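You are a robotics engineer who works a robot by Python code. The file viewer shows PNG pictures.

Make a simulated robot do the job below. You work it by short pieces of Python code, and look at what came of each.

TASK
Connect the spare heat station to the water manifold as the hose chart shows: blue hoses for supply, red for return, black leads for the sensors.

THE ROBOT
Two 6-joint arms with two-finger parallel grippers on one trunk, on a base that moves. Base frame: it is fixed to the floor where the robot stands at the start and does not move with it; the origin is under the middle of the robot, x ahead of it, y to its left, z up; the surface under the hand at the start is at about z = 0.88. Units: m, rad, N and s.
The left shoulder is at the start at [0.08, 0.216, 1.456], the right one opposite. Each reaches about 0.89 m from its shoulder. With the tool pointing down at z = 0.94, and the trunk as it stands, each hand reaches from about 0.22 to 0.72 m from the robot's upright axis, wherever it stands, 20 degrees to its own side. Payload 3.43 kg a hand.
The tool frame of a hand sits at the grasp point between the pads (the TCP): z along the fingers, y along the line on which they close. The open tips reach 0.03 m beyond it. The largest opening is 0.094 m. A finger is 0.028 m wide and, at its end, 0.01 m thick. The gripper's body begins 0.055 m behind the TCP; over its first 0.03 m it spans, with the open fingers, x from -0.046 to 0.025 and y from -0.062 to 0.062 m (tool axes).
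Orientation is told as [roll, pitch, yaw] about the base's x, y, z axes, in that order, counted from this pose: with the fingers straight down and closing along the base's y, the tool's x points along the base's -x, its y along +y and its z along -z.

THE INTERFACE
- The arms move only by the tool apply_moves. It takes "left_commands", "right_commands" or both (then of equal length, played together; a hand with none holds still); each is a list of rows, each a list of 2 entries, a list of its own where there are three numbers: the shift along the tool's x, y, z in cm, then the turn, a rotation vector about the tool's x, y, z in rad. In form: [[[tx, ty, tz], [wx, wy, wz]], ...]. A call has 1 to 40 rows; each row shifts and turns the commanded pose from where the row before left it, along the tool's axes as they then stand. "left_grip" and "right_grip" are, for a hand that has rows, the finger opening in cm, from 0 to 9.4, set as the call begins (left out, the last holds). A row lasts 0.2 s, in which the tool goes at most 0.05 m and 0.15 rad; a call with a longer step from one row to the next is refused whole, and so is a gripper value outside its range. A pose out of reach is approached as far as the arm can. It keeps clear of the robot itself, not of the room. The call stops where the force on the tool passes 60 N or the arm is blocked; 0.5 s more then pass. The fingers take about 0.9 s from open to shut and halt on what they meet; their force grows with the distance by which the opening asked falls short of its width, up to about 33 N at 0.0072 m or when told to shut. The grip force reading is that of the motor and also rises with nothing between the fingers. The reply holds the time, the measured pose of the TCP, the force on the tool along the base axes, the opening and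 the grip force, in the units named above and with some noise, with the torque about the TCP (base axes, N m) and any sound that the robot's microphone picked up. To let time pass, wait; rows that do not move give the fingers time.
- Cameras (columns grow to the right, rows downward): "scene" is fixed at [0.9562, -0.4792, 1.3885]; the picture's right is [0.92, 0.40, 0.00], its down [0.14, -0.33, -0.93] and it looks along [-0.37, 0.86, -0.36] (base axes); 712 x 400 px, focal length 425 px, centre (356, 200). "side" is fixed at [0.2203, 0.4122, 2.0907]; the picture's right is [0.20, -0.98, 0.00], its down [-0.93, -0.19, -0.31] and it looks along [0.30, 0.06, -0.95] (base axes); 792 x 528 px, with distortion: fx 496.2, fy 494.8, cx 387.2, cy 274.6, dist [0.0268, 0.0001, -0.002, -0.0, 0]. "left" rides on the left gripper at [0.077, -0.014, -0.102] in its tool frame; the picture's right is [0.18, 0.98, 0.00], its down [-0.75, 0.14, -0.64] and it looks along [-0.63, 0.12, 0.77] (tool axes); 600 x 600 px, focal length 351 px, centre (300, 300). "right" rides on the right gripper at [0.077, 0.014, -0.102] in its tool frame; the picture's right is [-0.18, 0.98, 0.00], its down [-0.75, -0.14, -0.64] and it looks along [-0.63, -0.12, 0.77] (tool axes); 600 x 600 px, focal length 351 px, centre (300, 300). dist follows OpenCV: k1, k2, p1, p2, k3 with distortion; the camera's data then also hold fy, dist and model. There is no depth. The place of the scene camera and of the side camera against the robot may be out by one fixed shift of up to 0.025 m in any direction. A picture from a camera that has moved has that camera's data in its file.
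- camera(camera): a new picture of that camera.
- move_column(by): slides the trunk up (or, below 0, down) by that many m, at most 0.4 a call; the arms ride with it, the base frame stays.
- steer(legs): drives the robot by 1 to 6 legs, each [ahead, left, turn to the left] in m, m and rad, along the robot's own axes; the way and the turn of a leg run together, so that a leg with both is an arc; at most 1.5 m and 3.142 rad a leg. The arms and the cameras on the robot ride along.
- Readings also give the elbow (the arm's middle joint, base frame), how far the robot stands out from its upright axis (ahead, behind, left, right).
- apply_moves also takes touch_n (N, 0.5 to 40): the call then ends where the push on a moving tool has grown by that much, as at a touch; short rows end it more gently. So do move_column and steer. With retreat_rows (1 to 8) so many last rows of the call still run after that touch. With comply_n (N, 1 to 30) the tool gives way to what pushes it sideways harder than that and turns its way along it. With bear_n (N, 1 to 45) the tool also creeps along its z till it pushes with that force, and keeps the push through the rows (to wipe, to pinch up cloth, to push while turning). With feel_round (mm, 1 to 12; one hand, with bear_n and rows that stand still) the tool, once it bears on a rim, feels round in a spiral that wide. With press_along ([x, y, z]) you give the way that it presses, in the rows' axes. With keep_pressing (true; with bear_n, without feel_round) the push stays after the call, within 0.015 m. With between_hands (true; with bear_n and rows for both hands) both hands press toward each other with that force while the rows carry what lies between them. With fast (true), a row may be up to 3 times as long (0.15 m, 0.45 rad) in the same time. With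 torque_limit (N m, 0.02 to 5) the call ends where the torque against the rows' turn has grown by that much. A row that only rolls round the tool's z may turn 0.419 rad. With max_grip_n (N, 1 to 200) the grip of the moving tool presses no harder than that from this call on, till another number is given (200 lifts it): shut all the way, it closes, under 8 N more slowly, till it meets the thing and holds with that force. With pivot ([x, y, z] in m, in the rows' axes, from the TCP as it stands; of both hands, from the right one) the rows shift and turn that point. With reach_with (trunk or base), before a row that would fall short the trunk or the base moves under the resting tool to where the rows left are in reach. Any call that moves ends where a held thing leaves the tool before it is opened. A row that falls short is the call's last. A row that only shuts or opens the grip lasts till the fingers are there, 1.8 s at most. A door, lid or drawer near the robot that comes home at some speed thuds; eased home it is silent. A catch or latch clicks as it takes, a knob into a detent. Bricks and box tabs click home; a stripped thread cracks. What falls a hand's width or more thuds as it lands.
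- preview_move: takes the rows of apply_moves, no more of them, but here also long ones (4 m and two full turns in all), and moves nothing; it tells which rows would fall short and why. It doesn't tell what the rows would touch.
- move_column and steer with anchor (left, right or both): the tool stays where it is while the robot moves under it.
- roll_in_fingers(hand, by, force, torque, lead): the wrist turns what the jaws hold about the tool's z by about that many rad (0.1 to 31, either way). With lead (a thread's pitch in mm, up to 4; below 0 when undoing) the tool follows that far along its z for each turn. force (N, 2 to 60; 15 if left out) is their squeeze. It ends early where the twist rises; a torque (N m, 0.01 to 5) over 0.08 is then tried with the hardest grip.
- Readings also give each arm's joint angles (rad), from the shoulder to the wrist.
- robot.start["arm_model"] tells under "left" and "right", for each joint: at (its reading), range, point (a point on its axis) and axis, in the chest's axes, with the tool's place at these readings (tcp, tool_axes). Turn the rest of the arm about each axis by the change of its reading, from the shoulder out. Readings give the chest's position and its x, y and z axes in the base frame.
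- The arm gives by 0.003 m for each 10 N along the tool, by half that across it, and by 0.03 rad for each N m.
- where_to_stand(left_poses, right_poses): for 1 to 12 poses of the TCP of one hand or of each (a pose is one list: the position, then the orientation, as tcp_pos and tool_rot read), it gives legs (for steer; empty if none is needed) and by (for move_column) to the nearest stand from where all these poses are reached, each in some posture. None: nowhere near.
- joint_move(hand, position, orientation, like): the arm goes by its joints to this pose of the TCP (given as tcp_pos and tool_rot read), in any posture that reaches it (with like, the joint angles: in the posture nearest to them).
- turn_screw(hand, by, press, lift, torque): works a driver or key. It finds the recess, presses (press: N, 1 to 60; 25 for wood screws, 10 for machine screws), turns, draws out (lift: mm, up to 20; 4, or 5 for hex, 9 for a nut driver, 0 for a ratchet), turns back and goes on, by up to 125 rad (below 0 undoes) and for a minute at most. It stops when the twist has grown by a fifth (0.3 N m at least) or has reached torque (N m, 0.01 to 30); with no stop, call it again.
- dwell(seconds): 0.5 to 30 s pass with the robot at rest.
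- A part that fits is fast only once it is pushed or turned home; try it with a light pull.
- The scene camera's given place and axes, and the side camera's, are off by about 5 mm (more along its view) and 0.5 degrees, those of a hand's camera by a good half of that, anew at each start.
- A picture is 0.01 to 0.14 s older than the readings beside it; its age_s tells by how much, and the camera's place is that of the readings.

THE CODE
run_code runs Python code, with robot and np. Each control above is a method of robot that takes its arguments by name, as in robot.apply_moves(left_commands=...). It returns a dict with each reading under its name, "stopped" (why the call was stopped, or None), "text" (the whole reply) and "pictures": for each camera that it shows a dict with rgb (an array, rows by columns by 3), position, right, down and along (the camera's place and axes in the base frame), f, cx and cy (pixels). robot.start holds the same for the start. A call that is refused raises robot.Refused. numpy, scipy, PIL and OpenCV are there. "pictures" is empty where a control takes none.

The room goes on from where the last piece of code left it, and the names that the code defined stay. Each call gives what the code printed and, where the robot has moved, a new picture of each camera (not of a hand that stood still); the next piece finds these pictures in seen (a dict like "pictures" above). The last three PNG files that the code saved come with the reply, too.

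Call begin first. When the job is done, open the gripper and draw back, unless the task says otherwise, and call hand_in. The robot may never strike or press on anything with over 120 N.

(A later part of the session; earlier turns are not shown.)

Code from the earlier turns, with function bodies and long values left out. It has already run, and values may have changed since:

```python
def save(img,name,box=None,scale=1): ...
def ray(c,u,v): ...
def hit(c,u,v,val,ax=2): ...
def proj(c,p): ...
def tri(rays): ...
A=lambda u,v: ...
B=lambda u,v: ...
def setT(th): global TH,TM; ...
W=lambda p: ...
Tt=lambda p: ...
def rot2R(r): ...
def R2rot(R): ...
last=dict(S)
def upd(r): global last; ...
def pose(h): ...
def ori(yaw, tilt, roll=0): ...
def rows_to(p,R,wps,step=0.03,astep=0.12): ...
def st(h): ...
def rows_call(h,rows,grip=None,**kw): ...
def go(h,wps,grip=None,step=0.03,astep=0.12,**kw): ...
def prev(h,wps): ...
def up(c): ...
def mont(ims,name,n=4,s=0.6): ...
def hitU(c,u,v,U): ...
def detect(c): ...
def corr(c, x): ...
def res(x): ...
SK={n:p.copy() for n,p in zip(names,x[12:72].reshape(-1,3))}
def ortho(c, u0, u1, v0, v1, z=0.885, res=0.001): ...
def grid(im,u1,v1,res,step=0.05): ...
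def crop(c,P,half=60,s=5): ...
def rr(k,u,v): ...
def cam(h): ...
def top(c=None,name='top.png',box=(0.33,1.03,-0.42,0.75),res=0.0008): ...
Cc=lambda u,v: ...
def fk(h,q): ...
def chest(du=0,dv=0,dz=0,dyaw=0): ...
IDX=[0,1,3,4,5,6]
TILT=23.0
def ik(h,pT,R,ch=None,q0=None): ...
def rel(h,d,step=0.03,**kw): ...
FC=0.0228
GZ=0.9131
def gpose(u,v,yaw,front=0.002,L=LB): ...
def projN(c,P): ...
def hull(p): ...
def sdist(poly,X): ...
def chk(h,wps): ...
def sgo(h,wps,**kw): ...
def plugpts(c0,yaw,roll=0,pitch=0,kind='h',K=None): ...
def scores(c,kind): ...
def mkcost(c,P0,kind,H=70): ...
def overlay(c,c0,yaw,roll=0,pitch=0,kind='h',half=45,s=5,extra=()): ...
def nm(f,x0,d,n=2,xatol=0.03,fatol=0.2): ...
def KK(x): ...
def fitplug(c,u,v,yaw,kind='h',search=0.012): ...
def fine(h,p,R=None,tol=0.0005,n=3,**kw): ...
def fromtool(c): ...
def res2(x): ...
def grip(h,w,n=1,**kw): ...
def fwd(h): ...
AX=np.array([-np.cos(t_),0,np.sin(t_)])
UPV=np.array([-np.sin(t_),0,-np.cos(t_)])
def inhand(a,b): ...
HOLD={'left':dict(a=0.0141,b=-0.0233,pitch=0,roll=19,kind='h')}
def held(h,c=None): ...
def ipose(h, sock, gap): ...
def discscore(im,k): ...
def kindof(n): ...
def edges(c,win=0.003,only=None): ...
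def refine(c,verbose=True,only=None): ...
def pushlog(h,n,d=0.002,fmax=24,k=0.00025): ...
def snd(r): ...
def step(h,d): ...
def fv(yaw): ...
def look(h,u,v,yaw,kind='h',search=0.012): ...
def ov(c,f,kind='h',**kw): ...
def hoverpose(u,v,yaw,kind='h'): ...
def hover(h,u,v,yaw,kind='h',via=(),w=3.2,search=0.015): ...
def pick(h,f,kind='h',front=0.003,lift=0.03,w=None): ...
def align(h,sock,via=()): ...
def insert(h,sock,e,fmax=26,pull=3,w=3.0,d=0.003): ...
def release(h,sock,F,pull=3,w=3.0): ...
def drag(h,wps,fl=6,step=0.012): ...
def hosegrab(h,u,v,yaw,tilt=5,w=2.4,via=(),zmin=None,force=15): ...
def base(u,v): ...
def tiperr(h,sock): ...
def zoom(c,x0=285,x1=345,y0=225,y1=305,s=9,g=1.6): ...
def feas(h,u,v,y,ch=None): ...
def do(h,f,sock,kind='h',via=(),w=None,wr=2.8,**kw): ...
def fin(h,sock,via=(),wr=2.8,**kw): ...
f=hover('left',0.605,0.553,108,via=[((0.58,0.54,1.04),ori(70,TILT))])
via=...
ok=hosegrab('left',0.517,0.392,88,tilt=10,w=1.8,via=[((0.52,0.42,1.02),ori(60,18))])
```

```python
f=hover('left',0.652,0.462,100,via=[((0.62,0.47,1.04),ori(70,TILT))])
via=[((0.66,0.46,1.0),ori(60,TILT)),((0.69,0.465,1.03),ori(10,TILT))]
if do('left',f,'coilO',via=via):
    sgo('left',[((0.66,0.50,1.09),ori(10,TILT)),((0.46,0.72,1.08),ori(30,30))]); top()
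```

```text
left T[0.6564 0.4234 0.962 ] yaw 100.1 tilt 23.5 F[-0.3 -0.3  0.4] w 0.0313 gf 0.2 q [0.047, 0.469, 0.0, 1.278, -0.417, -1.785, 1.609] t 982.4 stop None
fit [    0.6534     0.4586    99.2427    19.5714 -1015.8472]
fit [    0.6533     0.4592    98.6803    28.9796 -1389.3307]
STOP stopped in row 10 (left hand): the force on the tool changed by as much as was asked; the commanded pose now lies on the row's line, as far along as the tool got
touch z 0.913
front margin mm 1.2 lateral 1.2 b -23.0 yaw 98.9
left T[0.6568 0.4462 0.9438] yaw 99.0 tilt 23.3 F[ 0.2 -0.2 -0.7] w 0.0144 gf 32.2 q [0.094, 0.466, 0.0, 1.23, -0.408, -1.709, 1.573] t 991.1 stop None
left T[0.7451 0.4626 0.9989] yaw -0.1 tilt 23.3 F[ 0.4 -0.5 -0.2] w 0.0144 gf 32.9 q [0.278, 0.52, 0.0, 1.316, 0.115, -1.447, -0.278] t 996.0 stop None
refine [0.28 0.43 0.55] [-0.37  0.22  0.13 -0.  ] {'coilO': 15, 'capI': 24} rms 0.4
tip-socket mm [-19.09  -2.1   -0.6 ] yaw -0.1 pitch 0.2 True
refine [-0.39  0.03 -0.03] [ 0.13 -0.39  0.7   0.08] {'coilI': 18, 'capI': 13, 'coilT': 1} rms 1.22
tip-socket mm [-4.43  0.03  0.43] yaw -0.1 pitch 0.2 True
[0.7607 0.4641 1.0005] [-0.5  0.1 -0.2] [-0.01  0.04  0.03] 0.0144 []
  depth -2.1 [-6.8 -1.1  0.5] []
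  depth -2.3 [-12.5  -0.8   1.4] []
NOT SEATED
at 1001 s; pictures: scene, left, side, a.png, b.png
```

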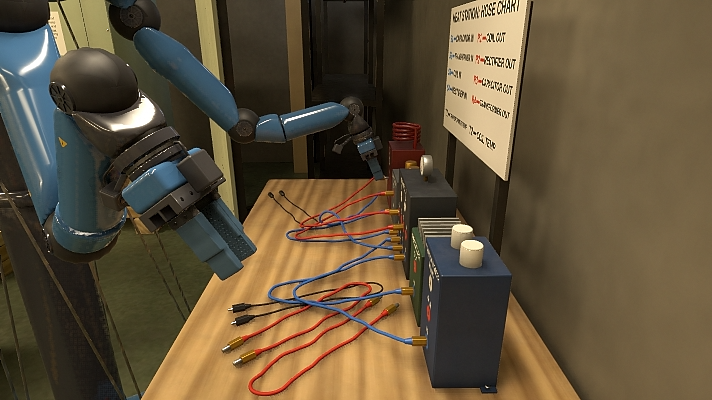

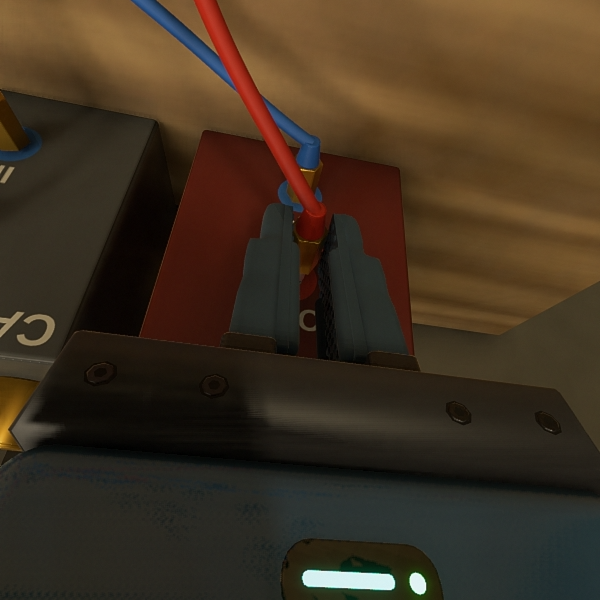

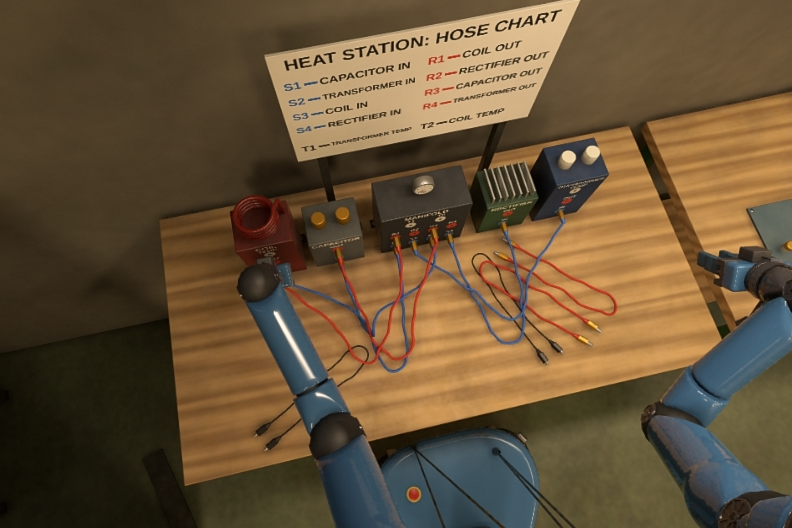

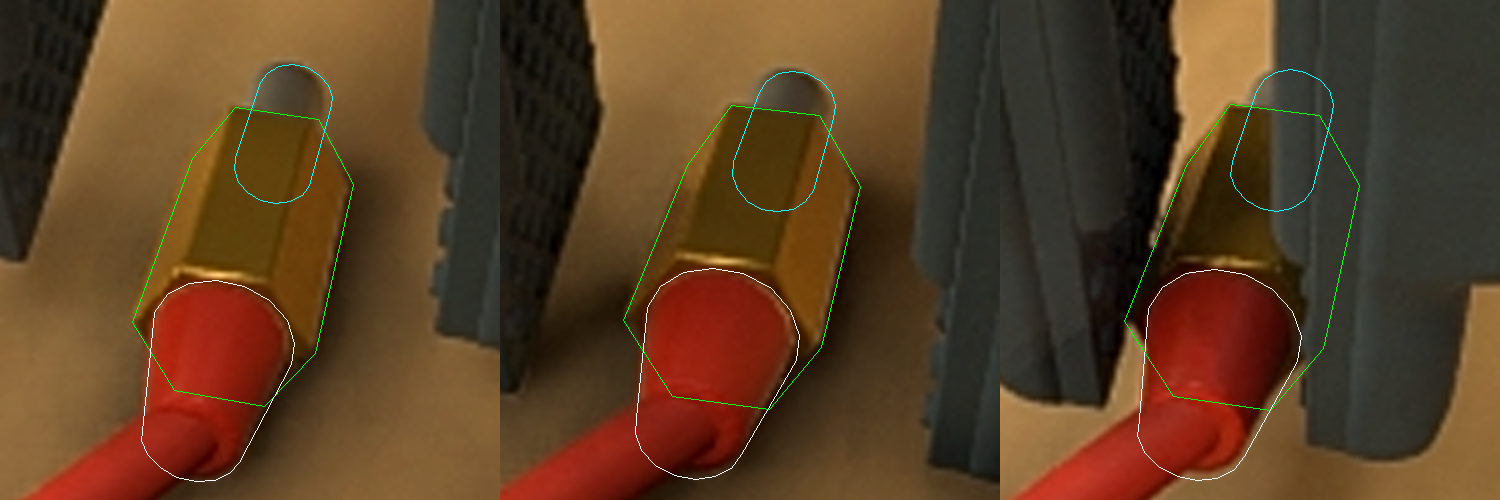

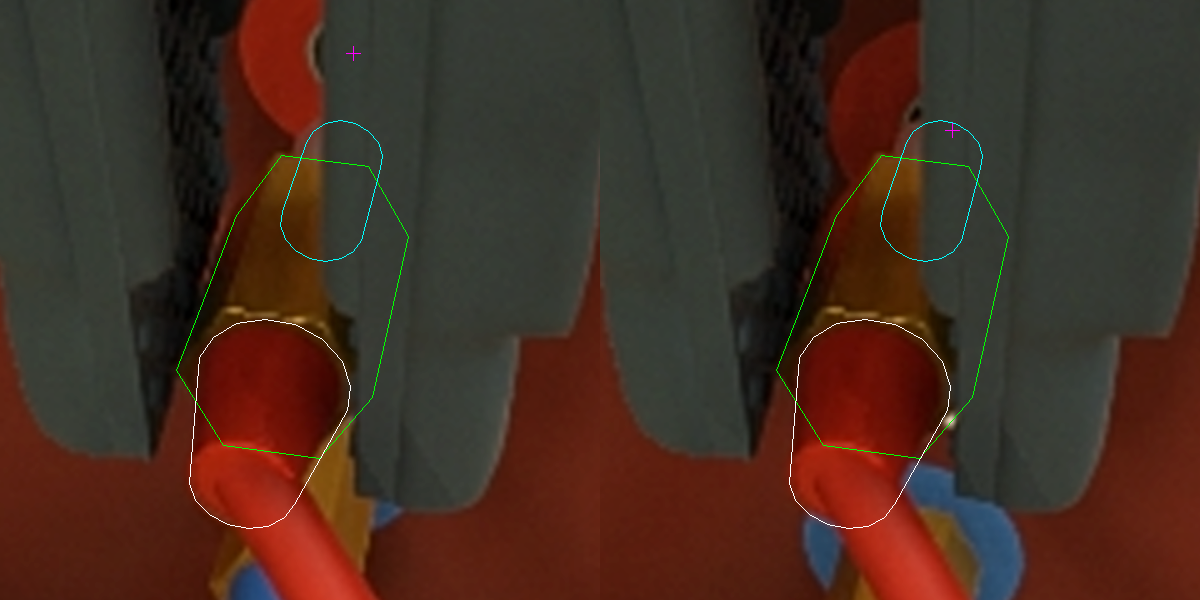

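```python
c1=refine(cam('left'))
c0,yaw,ro,pi=held('left',c1); tip=c0+np.array([1,0,np.radians(pi)])*(0.0116+0.0139); print(tip-SK['coilO'])
uv=proj(c1,W(tip)); P=hitU(c1,uv[0],uv[1],0.802); print(P-SK['coilO'])
step('left',[-0.012,0,0]); upd(robot.dwell(seconds=0.5)); st('left')
e,c2=tiperr('left','coilO')
save(np.hstack([zoom(c1,g=2.2),zoom(c2,g=2.2)]),'a.png')
```

```text
refine [0.25 0.09 1.03] [-0.59 -0.45  0.75  0.05] {'coilI': 17, 'capI': 12} rms 1.02
[-0.003   0.001  -0.0002]
[-0.0005  0.0012 -0.0017]
[0.7537 0.465  0.9998] [-0.1 -0.3 -0.3] [-0.03 -0.05 -0.02] 0.0144 []
left T[0.7538 0.465  0.9999] yaw -0.1 tilt 23.3 F[0.6 0.8 0.2] w 0.0144 gf 33.1 q [0.278, 0.553, 0.0, 1.262, 0.117, -1.424, -0.279] t 1003.0 stop None
refine [0.05 1.18 0.09] [-0.28  0.48  0.99  0.03] {'coilI': 8, 'capI': 14} rms 1.01
tip-socket mm [-9.46  1.4   0.54] yaw -0.1 pitch 0.3 True
at 1003 s; pictures: scene, left, side, a.png
```

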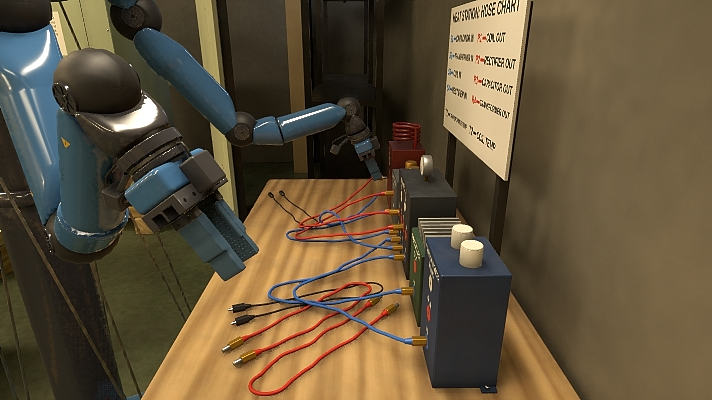

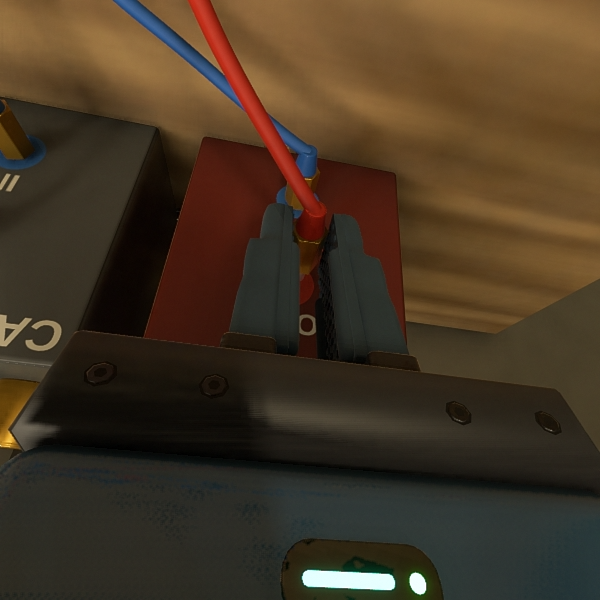

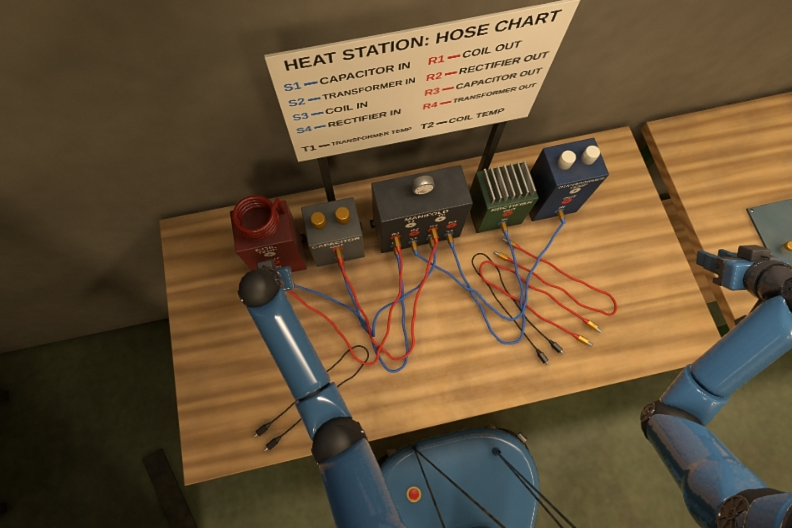

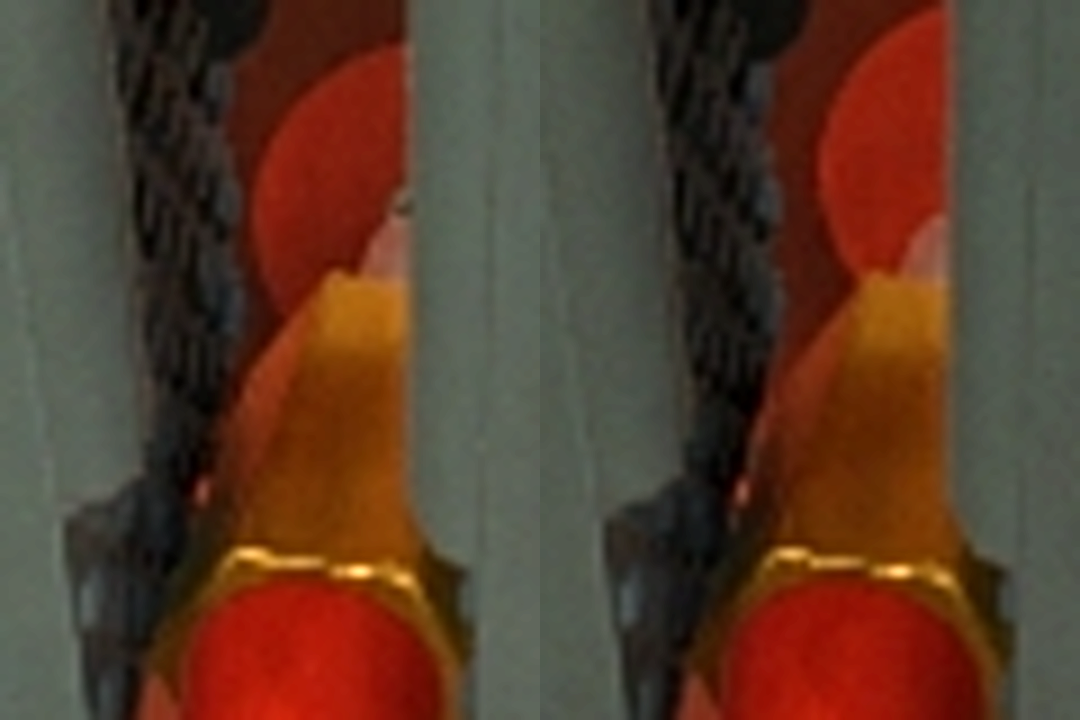

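```python
HOLD['left']['a']+=0.0022; HOLD['left']['b']-=0.0013
rel('left',[0.003,-0.0019,0.0013]); upd(robot.dwell(seconds=0.5))
e,c=tiperr('left','coilO'); save(zoom(c,g=2.2,s=6),'a.png')
e[1]=0; e[2]=0.0003
if insert('left','coilO',e):
    sgo('left',[((0.66,0.50,1.09),ori(10,TILT)),((0.46,0.72,1.08),ori(30,30))]); top()
```

```text
refine [-0.03 -0.04 -0.14] [ 0.09 -0.5   0.24  0.08] {'coilI': 18, 'coilO': 10, 'capI': 15} rms 1.0
tip-socket mm [-3.45 -0.84  0.5 ] yaw -0.1 pitch 0.3 True
[0.7606 0.4648 1.0018] [ 0.1 -0.1 -0.8] [0.02 0.01 0.02] 0.0144 []
  depth 1.0 [-1.1 -0.6  0.5] []
  depth 3.8 [-3.3 -0.3  0.8] []
  depth 6.9 [-4.3 -0.5 -0.7] []
  depth 7.4 [-5.4 -0.8 -0.7] []
  depth 8.4 [-10.   -0.9   0.2] []
  depth 9.6 [-14.   -0.9   0.4] []
  depth 13.5 [-12.1   0.1  -0.4] ['heard: snap']
[0.7747 0.4627 1.0017] [-1.1  0.1 -1.4] [-0.01  0.14 -0.02] 0.0144 []
[0.7745 0.4627 1.0016] [ 3.2 -0.2 -2. ] [-0.   -0.01 -0.01] 0.0144 []
pull [ 3.2 -0.2 -2. ] moved mm -0.4
[0.7745 0.4626 1.0016] [ 2.1  1.4 -1.1] [0.05 0.03 0.06] 0.0144 []
['capI', 'S1', 'recI', 'S4', 'S2', 'trI', 'coilI', 'S3', 'capO', 'R3', 'R1', 'coilO']
at 1023 s; pictures: scene, left, side, a.png, c.png, top.png
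```

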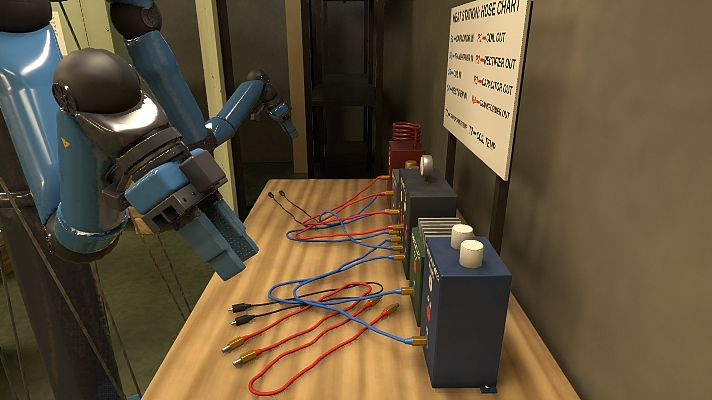

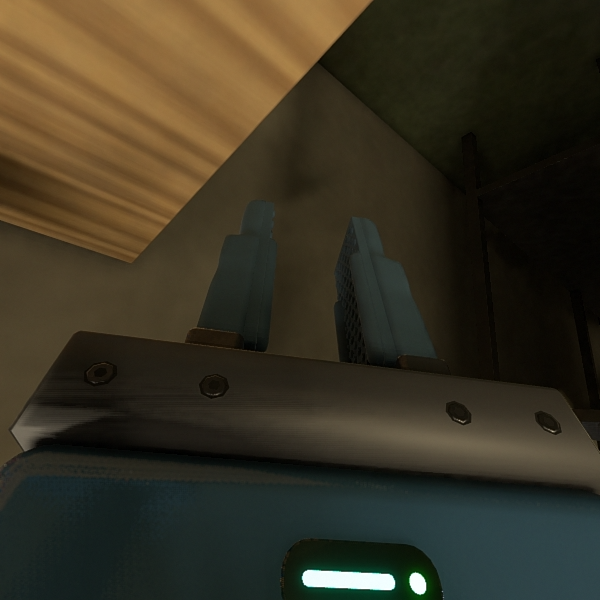

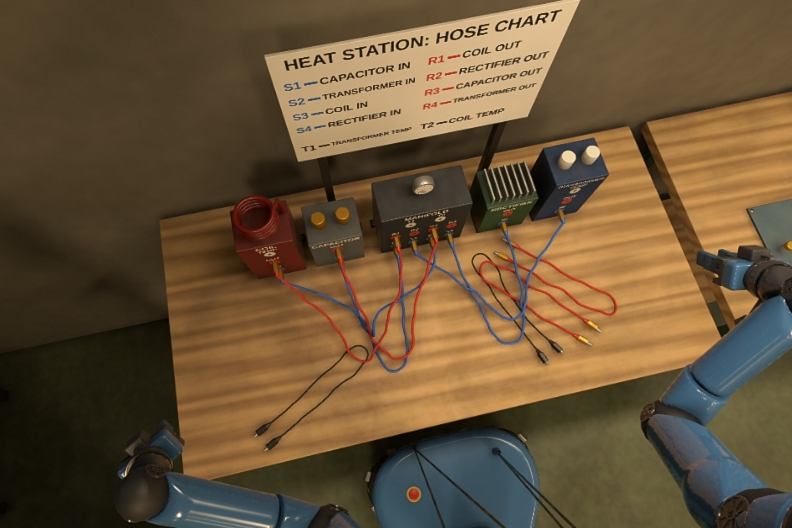

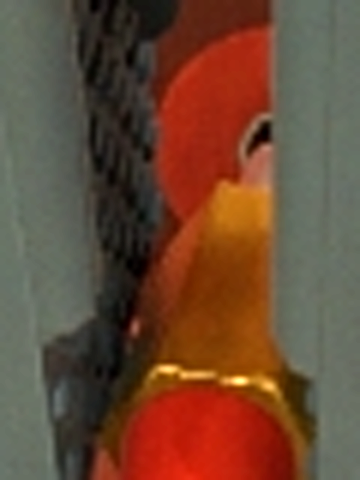

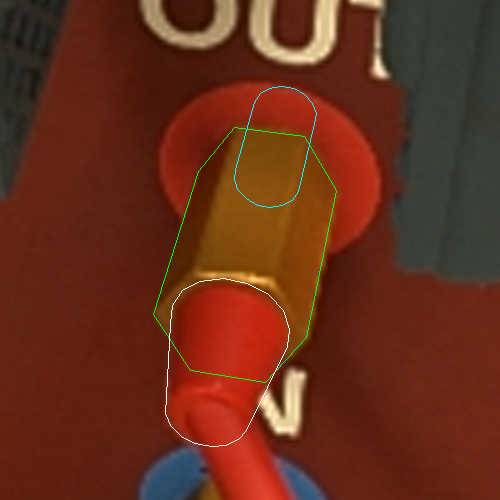

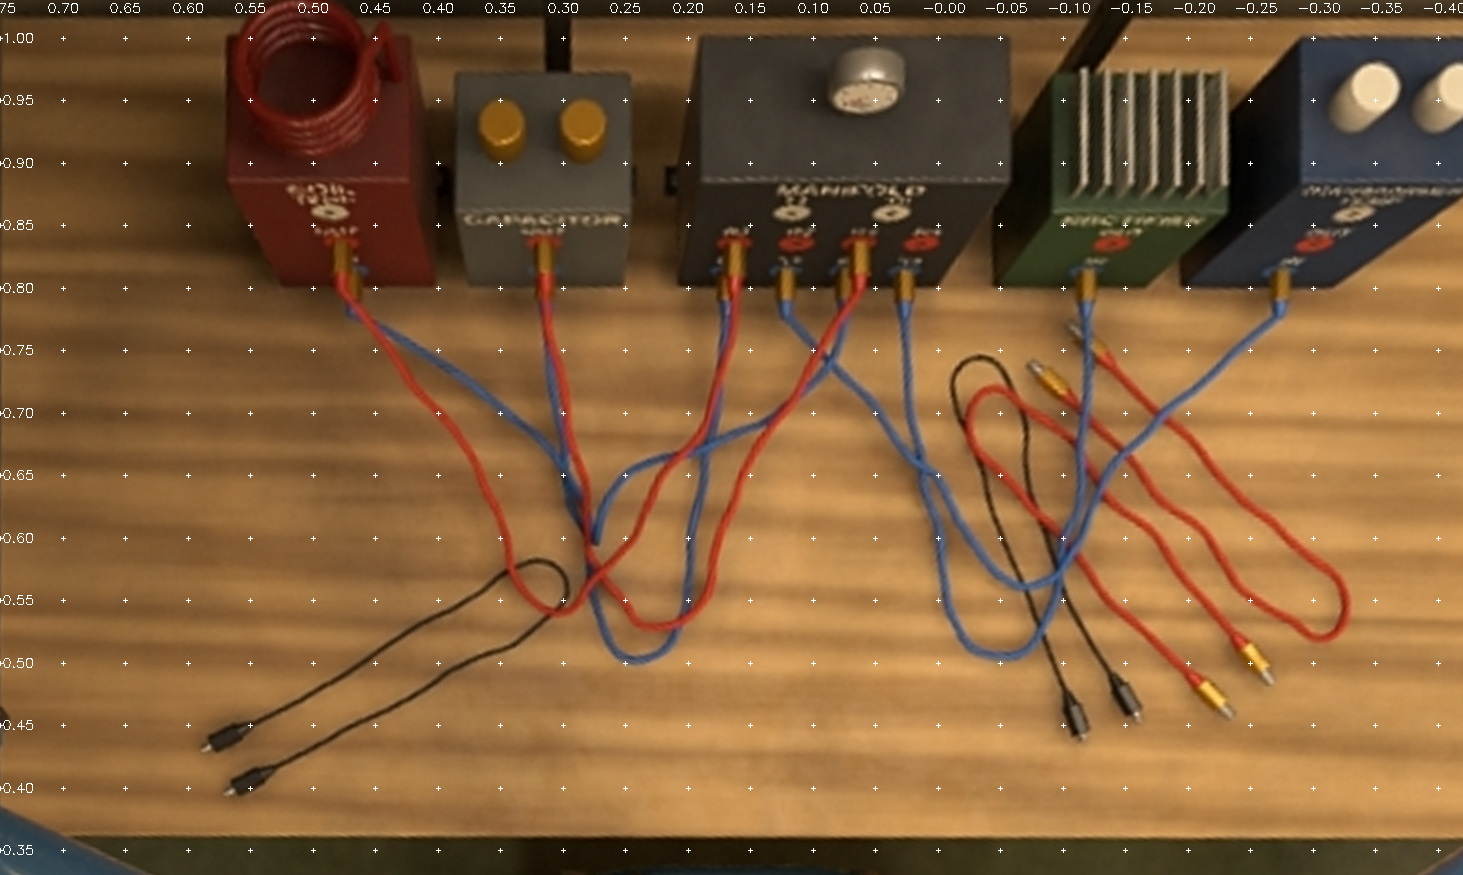

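```python
ok=hosegrab('right',0.531,-0.319,-48,tilt=8,w=2.2,via=[((0.53,-0.34,1.03),ori(-30,18))])
if ok:
    drag('right',[((0.515,-0.335,0.93),ori(-48,8)),((0.41,-0.475,0.93),ori(-48,8)),((0.405,-0.48,0.916),ori(-48,8))])
    grip('right',2.2,max_grip_n=200); rel('right',[0,0,0.08],step=0.02)
    sgo('right',[((0.44,-0.55,1.06),ori(-30,TILT))])
    top(box=(0.33,0.85,-0.6,0.25),res=0.0007)
```

```text
STOP stopped in row 8 (right hand): the force on the tool changed by as much as was asked; the commanded pose now lies on the row's line, as far along as the tool got
right T[ 0.5278 -0.3175  0.9121] yaw -47.9 tilt 7.9 F[0.4 0.7 0.4] w 0.0058 gf 14.6 q [0.482, 0.106, 0.0, 1.691, -0.051, -1.665, 0.354] t 1031.3 stop None
at 1041 s; pictures: scene, right, side, a.png, top.png
```

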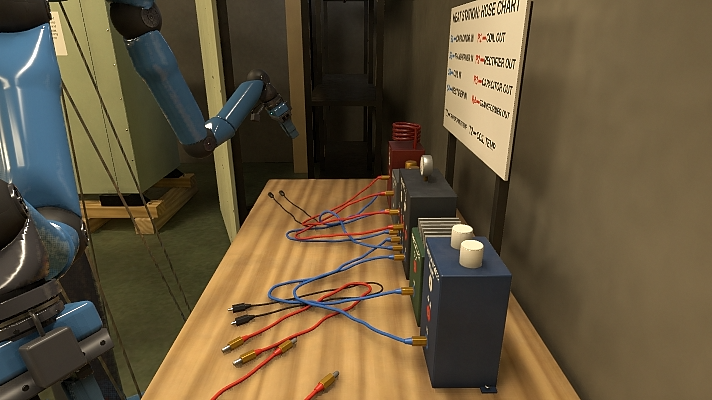

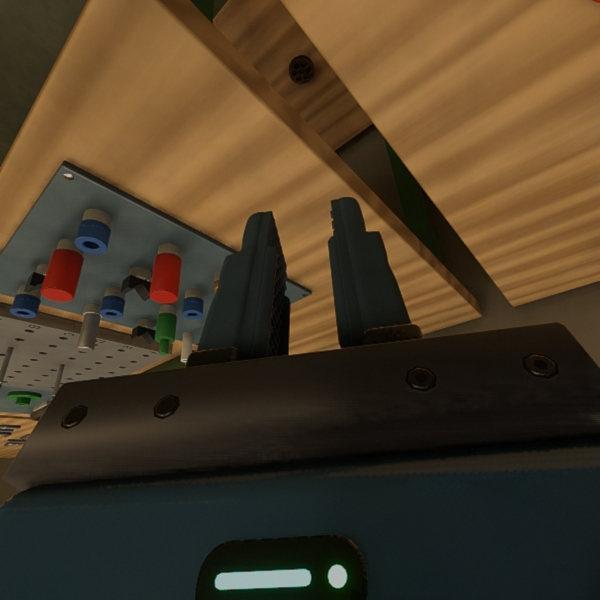

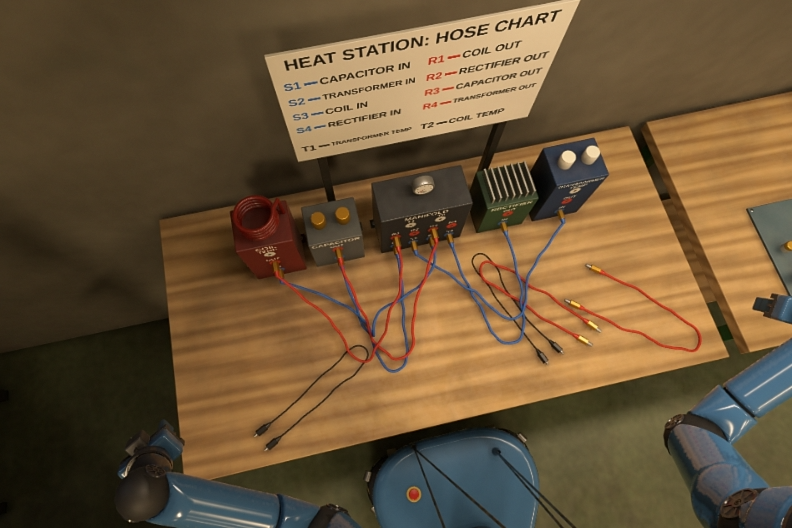

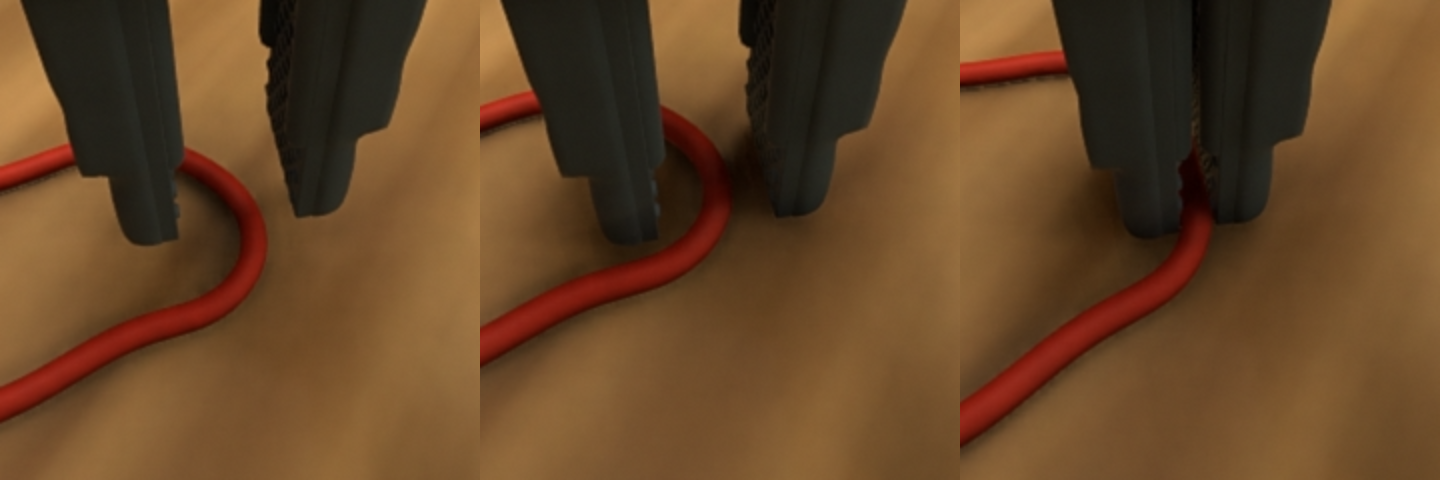

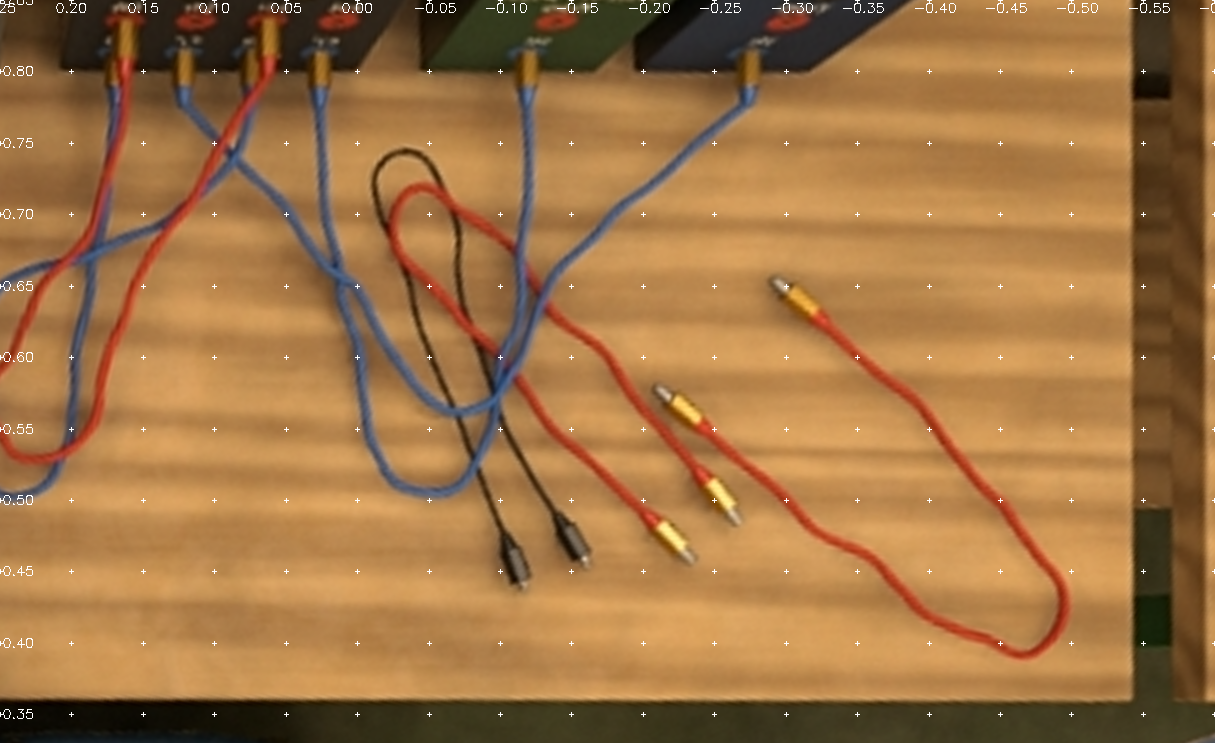

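```python
for du,dv,dz in((0,0,0),(0,0,0.07),(-0.08,0,0.07),(0,0.12,0.07),(-0.05,0.12,0.07),(-0.08,0.12,0)):
    ch=chest(du,dv,dz)
    print(du,dv,dz)
    for u,v,y in((0.502,-0.254,-143),(0.472,-0.22,-138),(0.452,-0.111,-160),(0.472,-0.151,-150)):
        print('   R',[a[:2] for a in feas('right',u,v,y,ch)],'L',[a[:2] for a in feas('left',u,v,y,ch)])
```

```text
0 0 0
   R [(0, np.float64(0.02)), (26, np.float64(0.0))] L [(44, np.float64(0.18)), (29, np.float64(0.18))]
   R [(1, np.float64(0.0)), (32, np.float64(0.0))] L [(9, np.float64(0.18)), (0, np.float64(0.55))]
   R [(30, np.float64(0.0)), (59, np.float64(0.0))] L [(0, np.float64(0.34)), (0, np.float64(0.19))]
   R [(20, np.float64(0.0)), (50, np.float64(0.0))] L [(0, np.float64(0.51)), (0, np.float64(0.33))]
0 0 0.07
   R [(0, np.float64(0.24)), (0, np.float64(0.09))] L [(71, np.float64(0.18)), (52, np.float64(0.18))]
   R [(0, np.float64(0.2)), (0, np.float64(0.05))] L [(37, np.float64(0.18)), (16, np.float64(0.18))]
   R [(0, np.float64(0.08)), (14, np.float64(0.0))] L [(0, np.float64(0.29)), (0, np.float64(0.44))]
   R [(0, np.float64(0.12)), (5, np.float64(0.0))] L [(16, np.float64(0.18)), (0, np.float64(0.27))]
-0.08 0 0.07
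   R [(0, np.float64(0.36)), (0, np.float64(0.21))] L [(107, np.float64(0.18)), (89, np.float64(0.18))]
   R [(0, np.float64(0.28)), (0, np.float64(0.13))] L [(71, np.float64(0.18)), (52, np.float64(0.18))]
   R [(0, np.float64(0.14)), (0, np.float64(0.03))] L [(34, np.float64(0.18)), (23, np.float64(0.18))]
   R [(0, np.float64(0.22)), (0, np.float64(0.08))] L [(51, np.float64(0.18)), (37, np.float64(0.18))]
0 0.12 0.07
   R [(0, np.float64(0.37)), (0, np.float64(0.21))] L [(140, np.float64(0.18)), (118, np.float64(0.18))]
   R [(0, np.float64(0.32)), (0, np.float64(0.16))] L [(103, np.float64(0.18)), (80, np.float64(0.18))]
   R [(0, np.float64(0.13)), (3, np.float64(0.0))] L [(56, np.float64(0.18)), (41, np.float64(0.18))]
   R [(0, np.float64(0.21)), (0, np.float64(0.06))] L [(75, np.float64(0.18)), (57, np.float64(0.18))]
-0.05 0.12 0.07
   R [(0, np.float64(0.45)), (0, np.float64(0.28))] L [(160, np.float64(0.18)), (139, np.float64(0.18))]
   R [(0, np.float64(0.36)), (0, np.float64(0.2))] L [(123, np.float64(0.18)), (100, np.float64(0.18))]
   R [(0, np.float64(0.17)), (0, np.float64(0.03))] L [(75, np.float64(0.18)), (62, np.float64(0.18))]
   R [(0, np.float64(0.25)), (0, np.float64(0.11))] L [(95, np.float64(0.18)), (78, np.float64(0.18))]
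-0.08 0.12 0
   R [(0, np.float64(0.26)), (0, np.float64(0.12))] L [(145, np.float64(0.18)), (129, np.float64(0.18))]
   R [(0, np.float64(0.18)), (0, np.float64(0.04))] L [(108, np.float64(0.18)), (90, np.float64(0.18))]
   R [(3, np.float64(0.0)), (32, np.float64(0.0))] L [(62, np.float64(0.18)), (53, np.float64(0.18))]
   R [(0, np.float64(0.07)), (14, np.float64(0.0))] L [(81, np.float64(0.18)), (69, np.float64(0.18))]
at 1041 s; pictures: none, as the robot has not moved
```

```python
import inspect
top()
```

```text
at 1041 s; pictures: top.png
```

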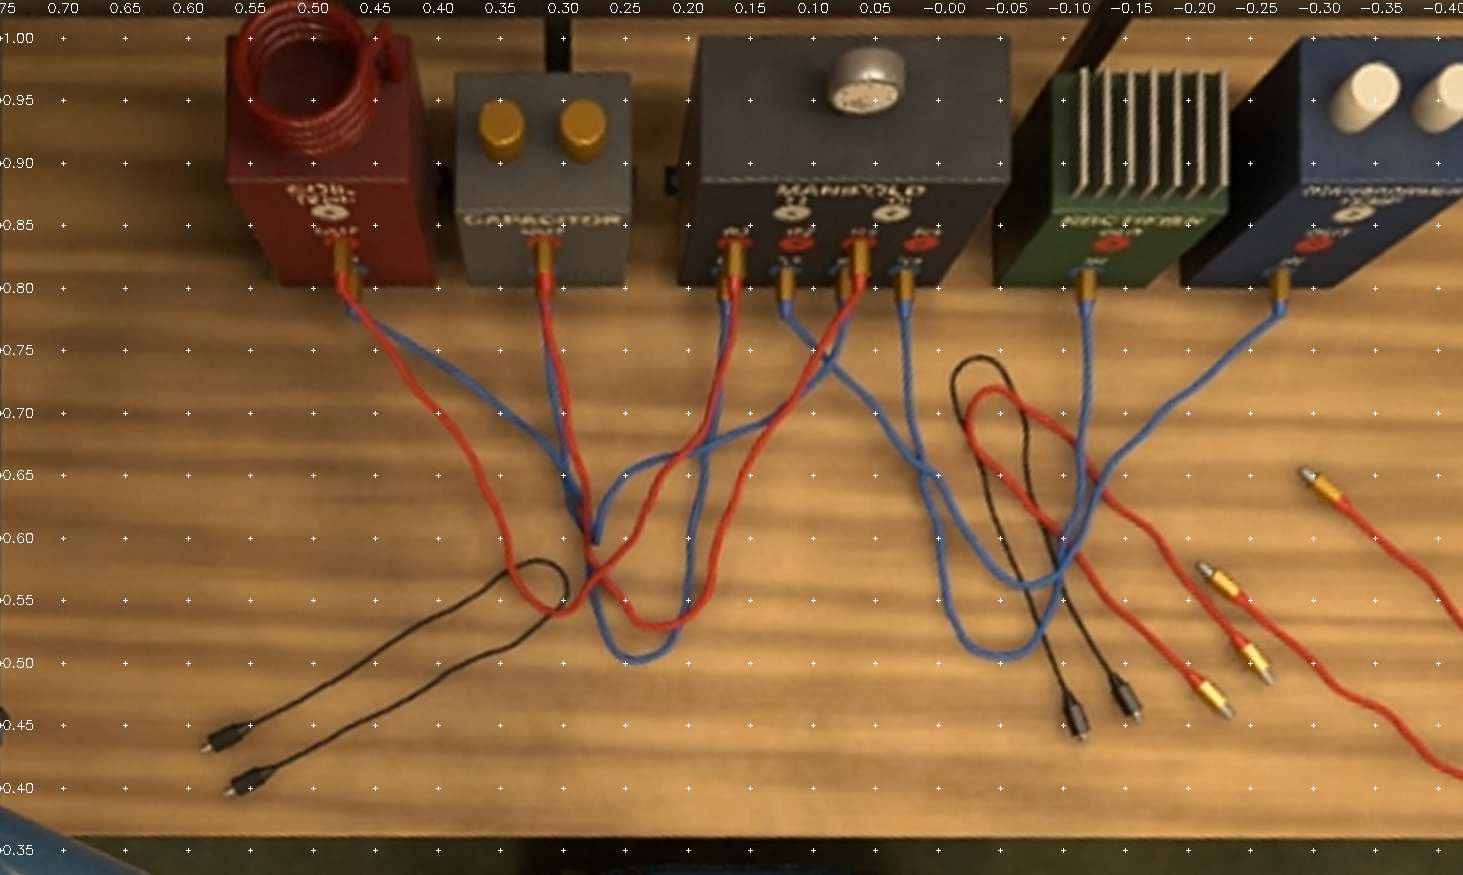

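```python
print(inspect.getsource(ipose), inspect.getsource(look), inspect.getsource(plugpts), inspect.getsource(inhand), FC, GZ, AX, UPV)
for du,dv,dz in [(0,0,0.07),(0,0.12,0.07),(-0.05,0.12,0.07),(-0.05,0.06,0.07)]:
    ch=chest(du,dv,dz)
    print((du,dv,dz),feas('right',0.502,-0.254,-143,ch))
    for s in('R2','recO'):
        p,R=ipose('right',s,-0.016); q,e,m=ik('right',p,R,ch); print('   ',s,round(e*1e3),round(m,2),q[IDX].round(2))
```

```text
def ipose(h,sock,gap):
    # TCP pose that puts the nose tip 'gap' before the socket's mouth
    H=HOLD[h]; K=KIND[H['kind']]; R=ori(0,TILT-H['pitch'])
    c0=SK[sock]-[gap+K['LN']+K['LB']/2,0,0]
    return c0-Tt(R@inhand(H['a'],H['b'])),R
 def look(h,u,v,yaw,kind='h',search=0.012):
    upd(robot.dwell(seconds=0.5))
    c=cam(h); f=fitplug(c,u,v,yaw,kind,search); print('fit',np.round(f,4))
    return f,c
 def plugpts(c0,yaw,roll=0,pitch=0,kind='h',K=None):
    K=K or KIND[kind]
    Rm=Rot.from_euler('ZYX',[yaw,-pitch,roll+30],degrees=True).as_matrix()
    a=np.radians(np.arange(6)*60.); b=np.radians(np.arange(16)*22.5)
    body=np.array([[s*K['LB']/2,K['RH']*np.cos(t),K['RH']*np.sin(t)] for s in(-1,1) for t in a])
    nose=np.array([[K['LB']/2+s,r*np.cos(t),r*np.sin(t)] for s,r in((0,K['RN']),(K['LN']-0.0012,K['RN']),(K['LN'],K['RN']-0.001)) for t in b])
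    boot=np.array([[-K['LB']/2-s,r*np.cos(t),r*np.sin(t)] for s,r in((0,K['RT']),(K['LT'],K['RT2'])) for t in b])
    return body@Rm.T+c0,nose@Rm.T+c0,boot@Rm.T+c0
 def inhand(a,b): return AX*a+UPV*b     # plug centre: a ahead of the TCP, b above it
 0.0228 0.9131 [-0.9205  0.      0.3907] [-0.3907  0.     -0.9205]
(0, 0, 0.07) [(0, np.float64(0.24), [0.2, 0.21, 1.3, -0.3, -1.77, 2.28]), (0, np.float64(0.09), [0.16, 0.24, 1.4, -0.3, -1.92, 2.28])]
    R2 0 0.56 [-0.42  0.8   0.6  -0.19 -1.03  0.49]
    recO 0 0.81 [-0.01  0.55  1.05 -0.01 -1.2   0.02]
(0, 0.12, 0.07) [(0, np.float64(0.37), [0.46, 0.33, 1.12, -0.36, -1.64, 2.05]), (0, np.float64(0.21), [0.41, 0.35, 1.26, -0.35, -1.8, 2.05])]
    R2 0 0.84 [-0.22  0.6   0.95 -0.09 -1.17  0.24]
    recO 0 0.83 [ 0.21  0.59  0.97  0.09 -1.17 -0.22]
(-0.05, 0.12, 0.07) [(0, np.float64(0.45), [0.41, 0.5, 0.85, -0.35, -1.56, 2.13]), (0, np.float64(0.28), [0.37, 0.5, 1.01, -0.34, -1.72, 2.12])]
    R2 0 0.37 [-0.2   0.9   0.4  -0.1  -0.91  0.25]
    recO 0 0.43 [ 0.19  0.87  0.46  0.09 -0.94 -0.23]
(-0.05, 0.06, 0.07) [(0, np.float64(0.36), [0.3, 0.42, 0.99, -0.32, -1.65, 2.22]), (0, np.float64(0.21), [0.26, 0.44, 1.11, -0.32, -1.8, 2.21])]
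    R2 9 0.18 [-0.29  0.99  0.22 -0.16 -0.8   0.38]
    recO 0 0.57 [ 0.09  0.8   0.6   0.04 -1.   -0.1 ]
at 1041 s; pictures: none, as the robot has not moved
```

```python
upd(robot.move_column(by=0.07))
sgo('left',[((0.46,0.60,1.13),ori(20,35))])
base(0.08,0.22); st('left'); st('right')
f=hover('right',0.502,-0.254,-143,via=[((0.46,-0.32,1.06),ori(-70,23))])
```

```text
base [0.0727 0.2183 0.    ] 0.42 None []
left T[0.4599 0.7206 1.1292] yaw 19.6 tilt 34.8 F[-1.1  0.4 -0.1] w 0.0293 gf 0.2 q [0.899, -0.014, 0.0, 2.203, 0.309, -1.649, -0.449] t 1045.4 stop None
right T[ 0.4349 -0.4284  1.1316] yaw -30.9 tilt 23.0 F[-0.   0.2 -0.1] w 0.0217 gf 0.1 q [1.08, 0.347, 0.0, 1.794, 0.206, -1.787, -0.461] t 1045.4 stop None
right T[ 0.5351 -0.2326  0.9622] yaw -142.9 tilt 23.0 F[-0.3 -0.3 -0.3] w 0.0319 gf 0.1 q [0.401, 0.353, 0.0, 1.246, -0.356, -1.789, 2.051] t 1049.1 stop None
fit [    0.507     -0.2496  -141.6896   -21.2676 -1028.5667]
at 1050 s; pictures: scene, right, left, side, a.png
```

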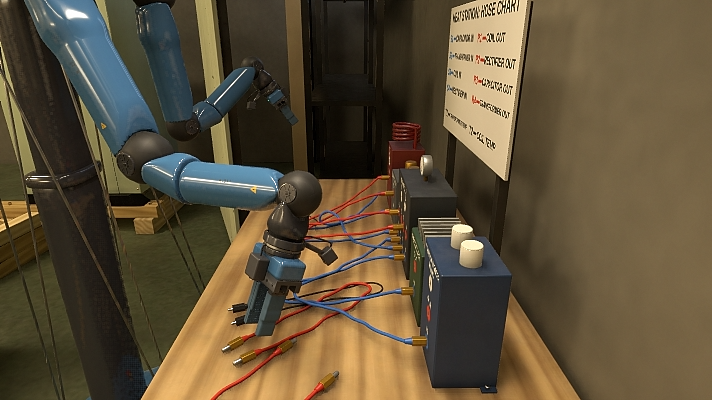

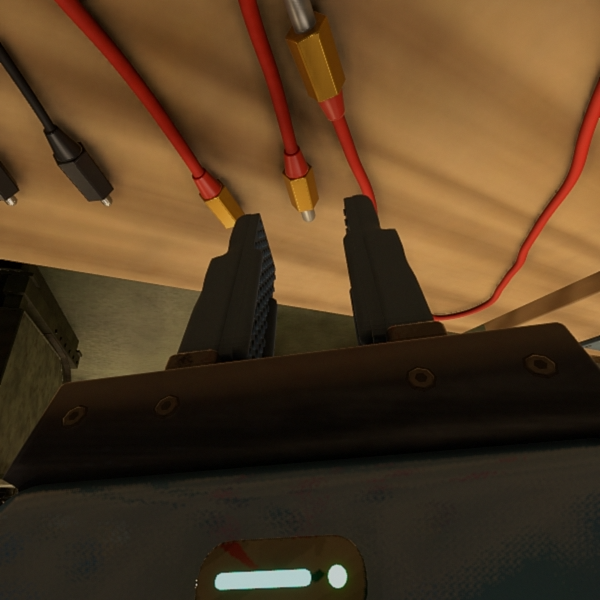

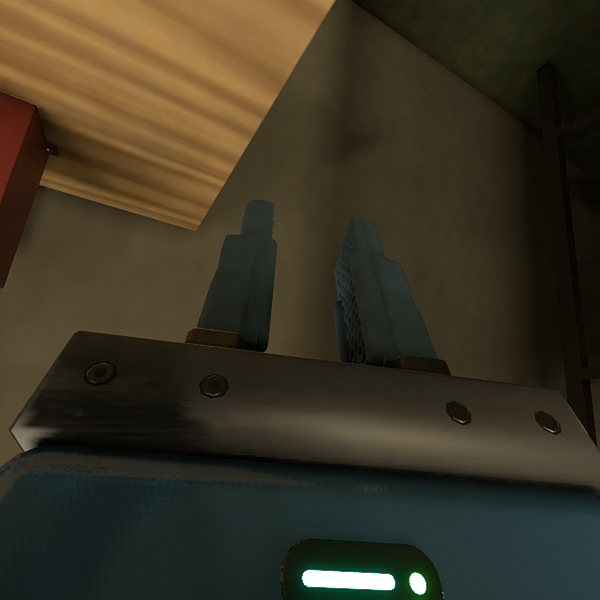

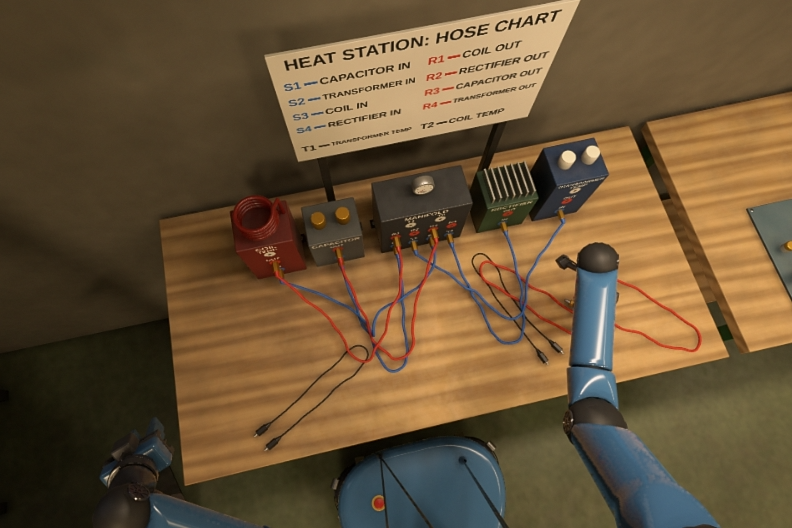

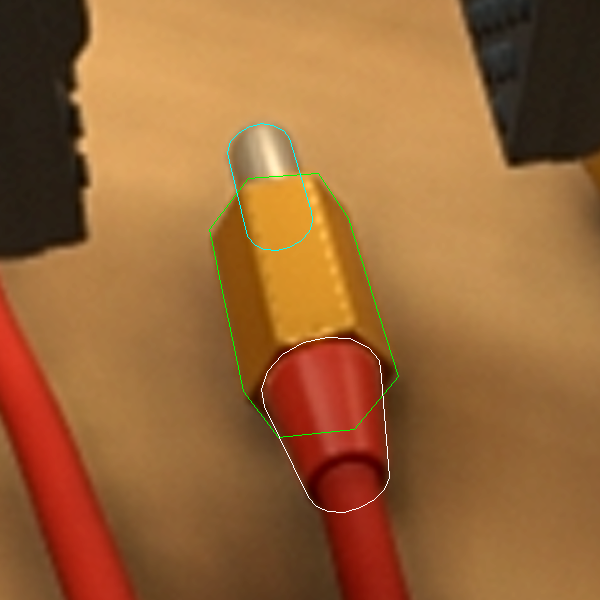

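```python
c=cam('right'); d=fv(f[2]); n=np.array([-d[1],d[0],0])
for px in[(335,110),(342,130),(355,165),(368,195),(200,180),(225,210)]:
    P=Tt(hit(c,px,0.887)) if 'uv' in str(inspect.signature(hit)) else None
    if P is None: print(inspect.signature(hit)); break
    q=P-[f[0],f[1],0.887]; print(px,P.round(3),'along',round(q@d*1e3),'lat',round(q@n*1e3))
```

```text
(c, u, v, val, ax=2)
at 1050 s; pictures: none, as the robot has not moved
```

```python
def clr(c,f,pxs,z=0.887):
    d=fv(f[2]); n=np.array([-d[1],d[0],0])
    for px in pxs:
        P=Tt(hit(c,*px,z)); q=P-[f[0],f[1],z]; print(px,P.round(3),'along',round(q@d*1e3),'lat',round(q@n*1e3))
clr(c,f,[(335,110),(342,130),(355,165),(368,195),(200,180),(225,210)])
```

```text
(335, 110) [ 0.549 -0.245  0.887] along -36 lat 22
(342, 130) [ 0.542 -0.253  0.887] along -26 lat 24
(355, 165) [ 0.528 -0.27   0.887] along -4 lat 29
(368, 195) [ 0.513 -0.289  0.887] along 20 lat 35
(200, 180) [ 0.488 -0.201  0.887] along -15 lat -50
(225, 210) [ 0.471 -0.219  0.887] along 9 lat -46
at 1050 s; pictures: none, as the robot has not moved
```

```python
h='right'
ok=pick(h,f,'h',w=2.3)
print(ok,last['right_width'])
if ok and 0.010<last['right_width']<0.0165:
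    HOLD[h]['a']+=0.0010; HOLD[h]['b']-=0.0006
    sgo(h,[((0.49,-0.27,1.0),ori(-120,23)),((0.49,-0.28,1.08),ori(-40,28))],step=0.015,astep=0.1)
    wps=[((0.50,-0.28,1.2),ori(-15,45)),((0.51,-0.27,1.29),ori(-10,58))]
    print(prev(h,wps))
    top(box=(0.33,0.9,-0.55,0.35))
```

```text
fit [    0.5073    -0.2495  -141.7967   -23.1016 -1148.356 ]
STOP stopped in row 8 (right hand): the force on the tool changed by as much as was asked; the commanded pose now lies on the row's line, as far along as the tool got
touch z 0.9133
front margin mm 3.0 lateral 1.7 b -22.9 yaw -142.7
right T[ 0.5194 -0.2404  0.9436] yaw -141.7 tilt 23.0 F[ 0.4 -0.2 -1. ] w 0.0143 gf 33.1 q [0.428, 0.325, 0.0, 1.227, -0.36, -1.73, 2.023] t 1056.8 stop None
True 0.0143
every row is in reach
at 1062 s; pictures: scene, right, side, a.png, top.png
```

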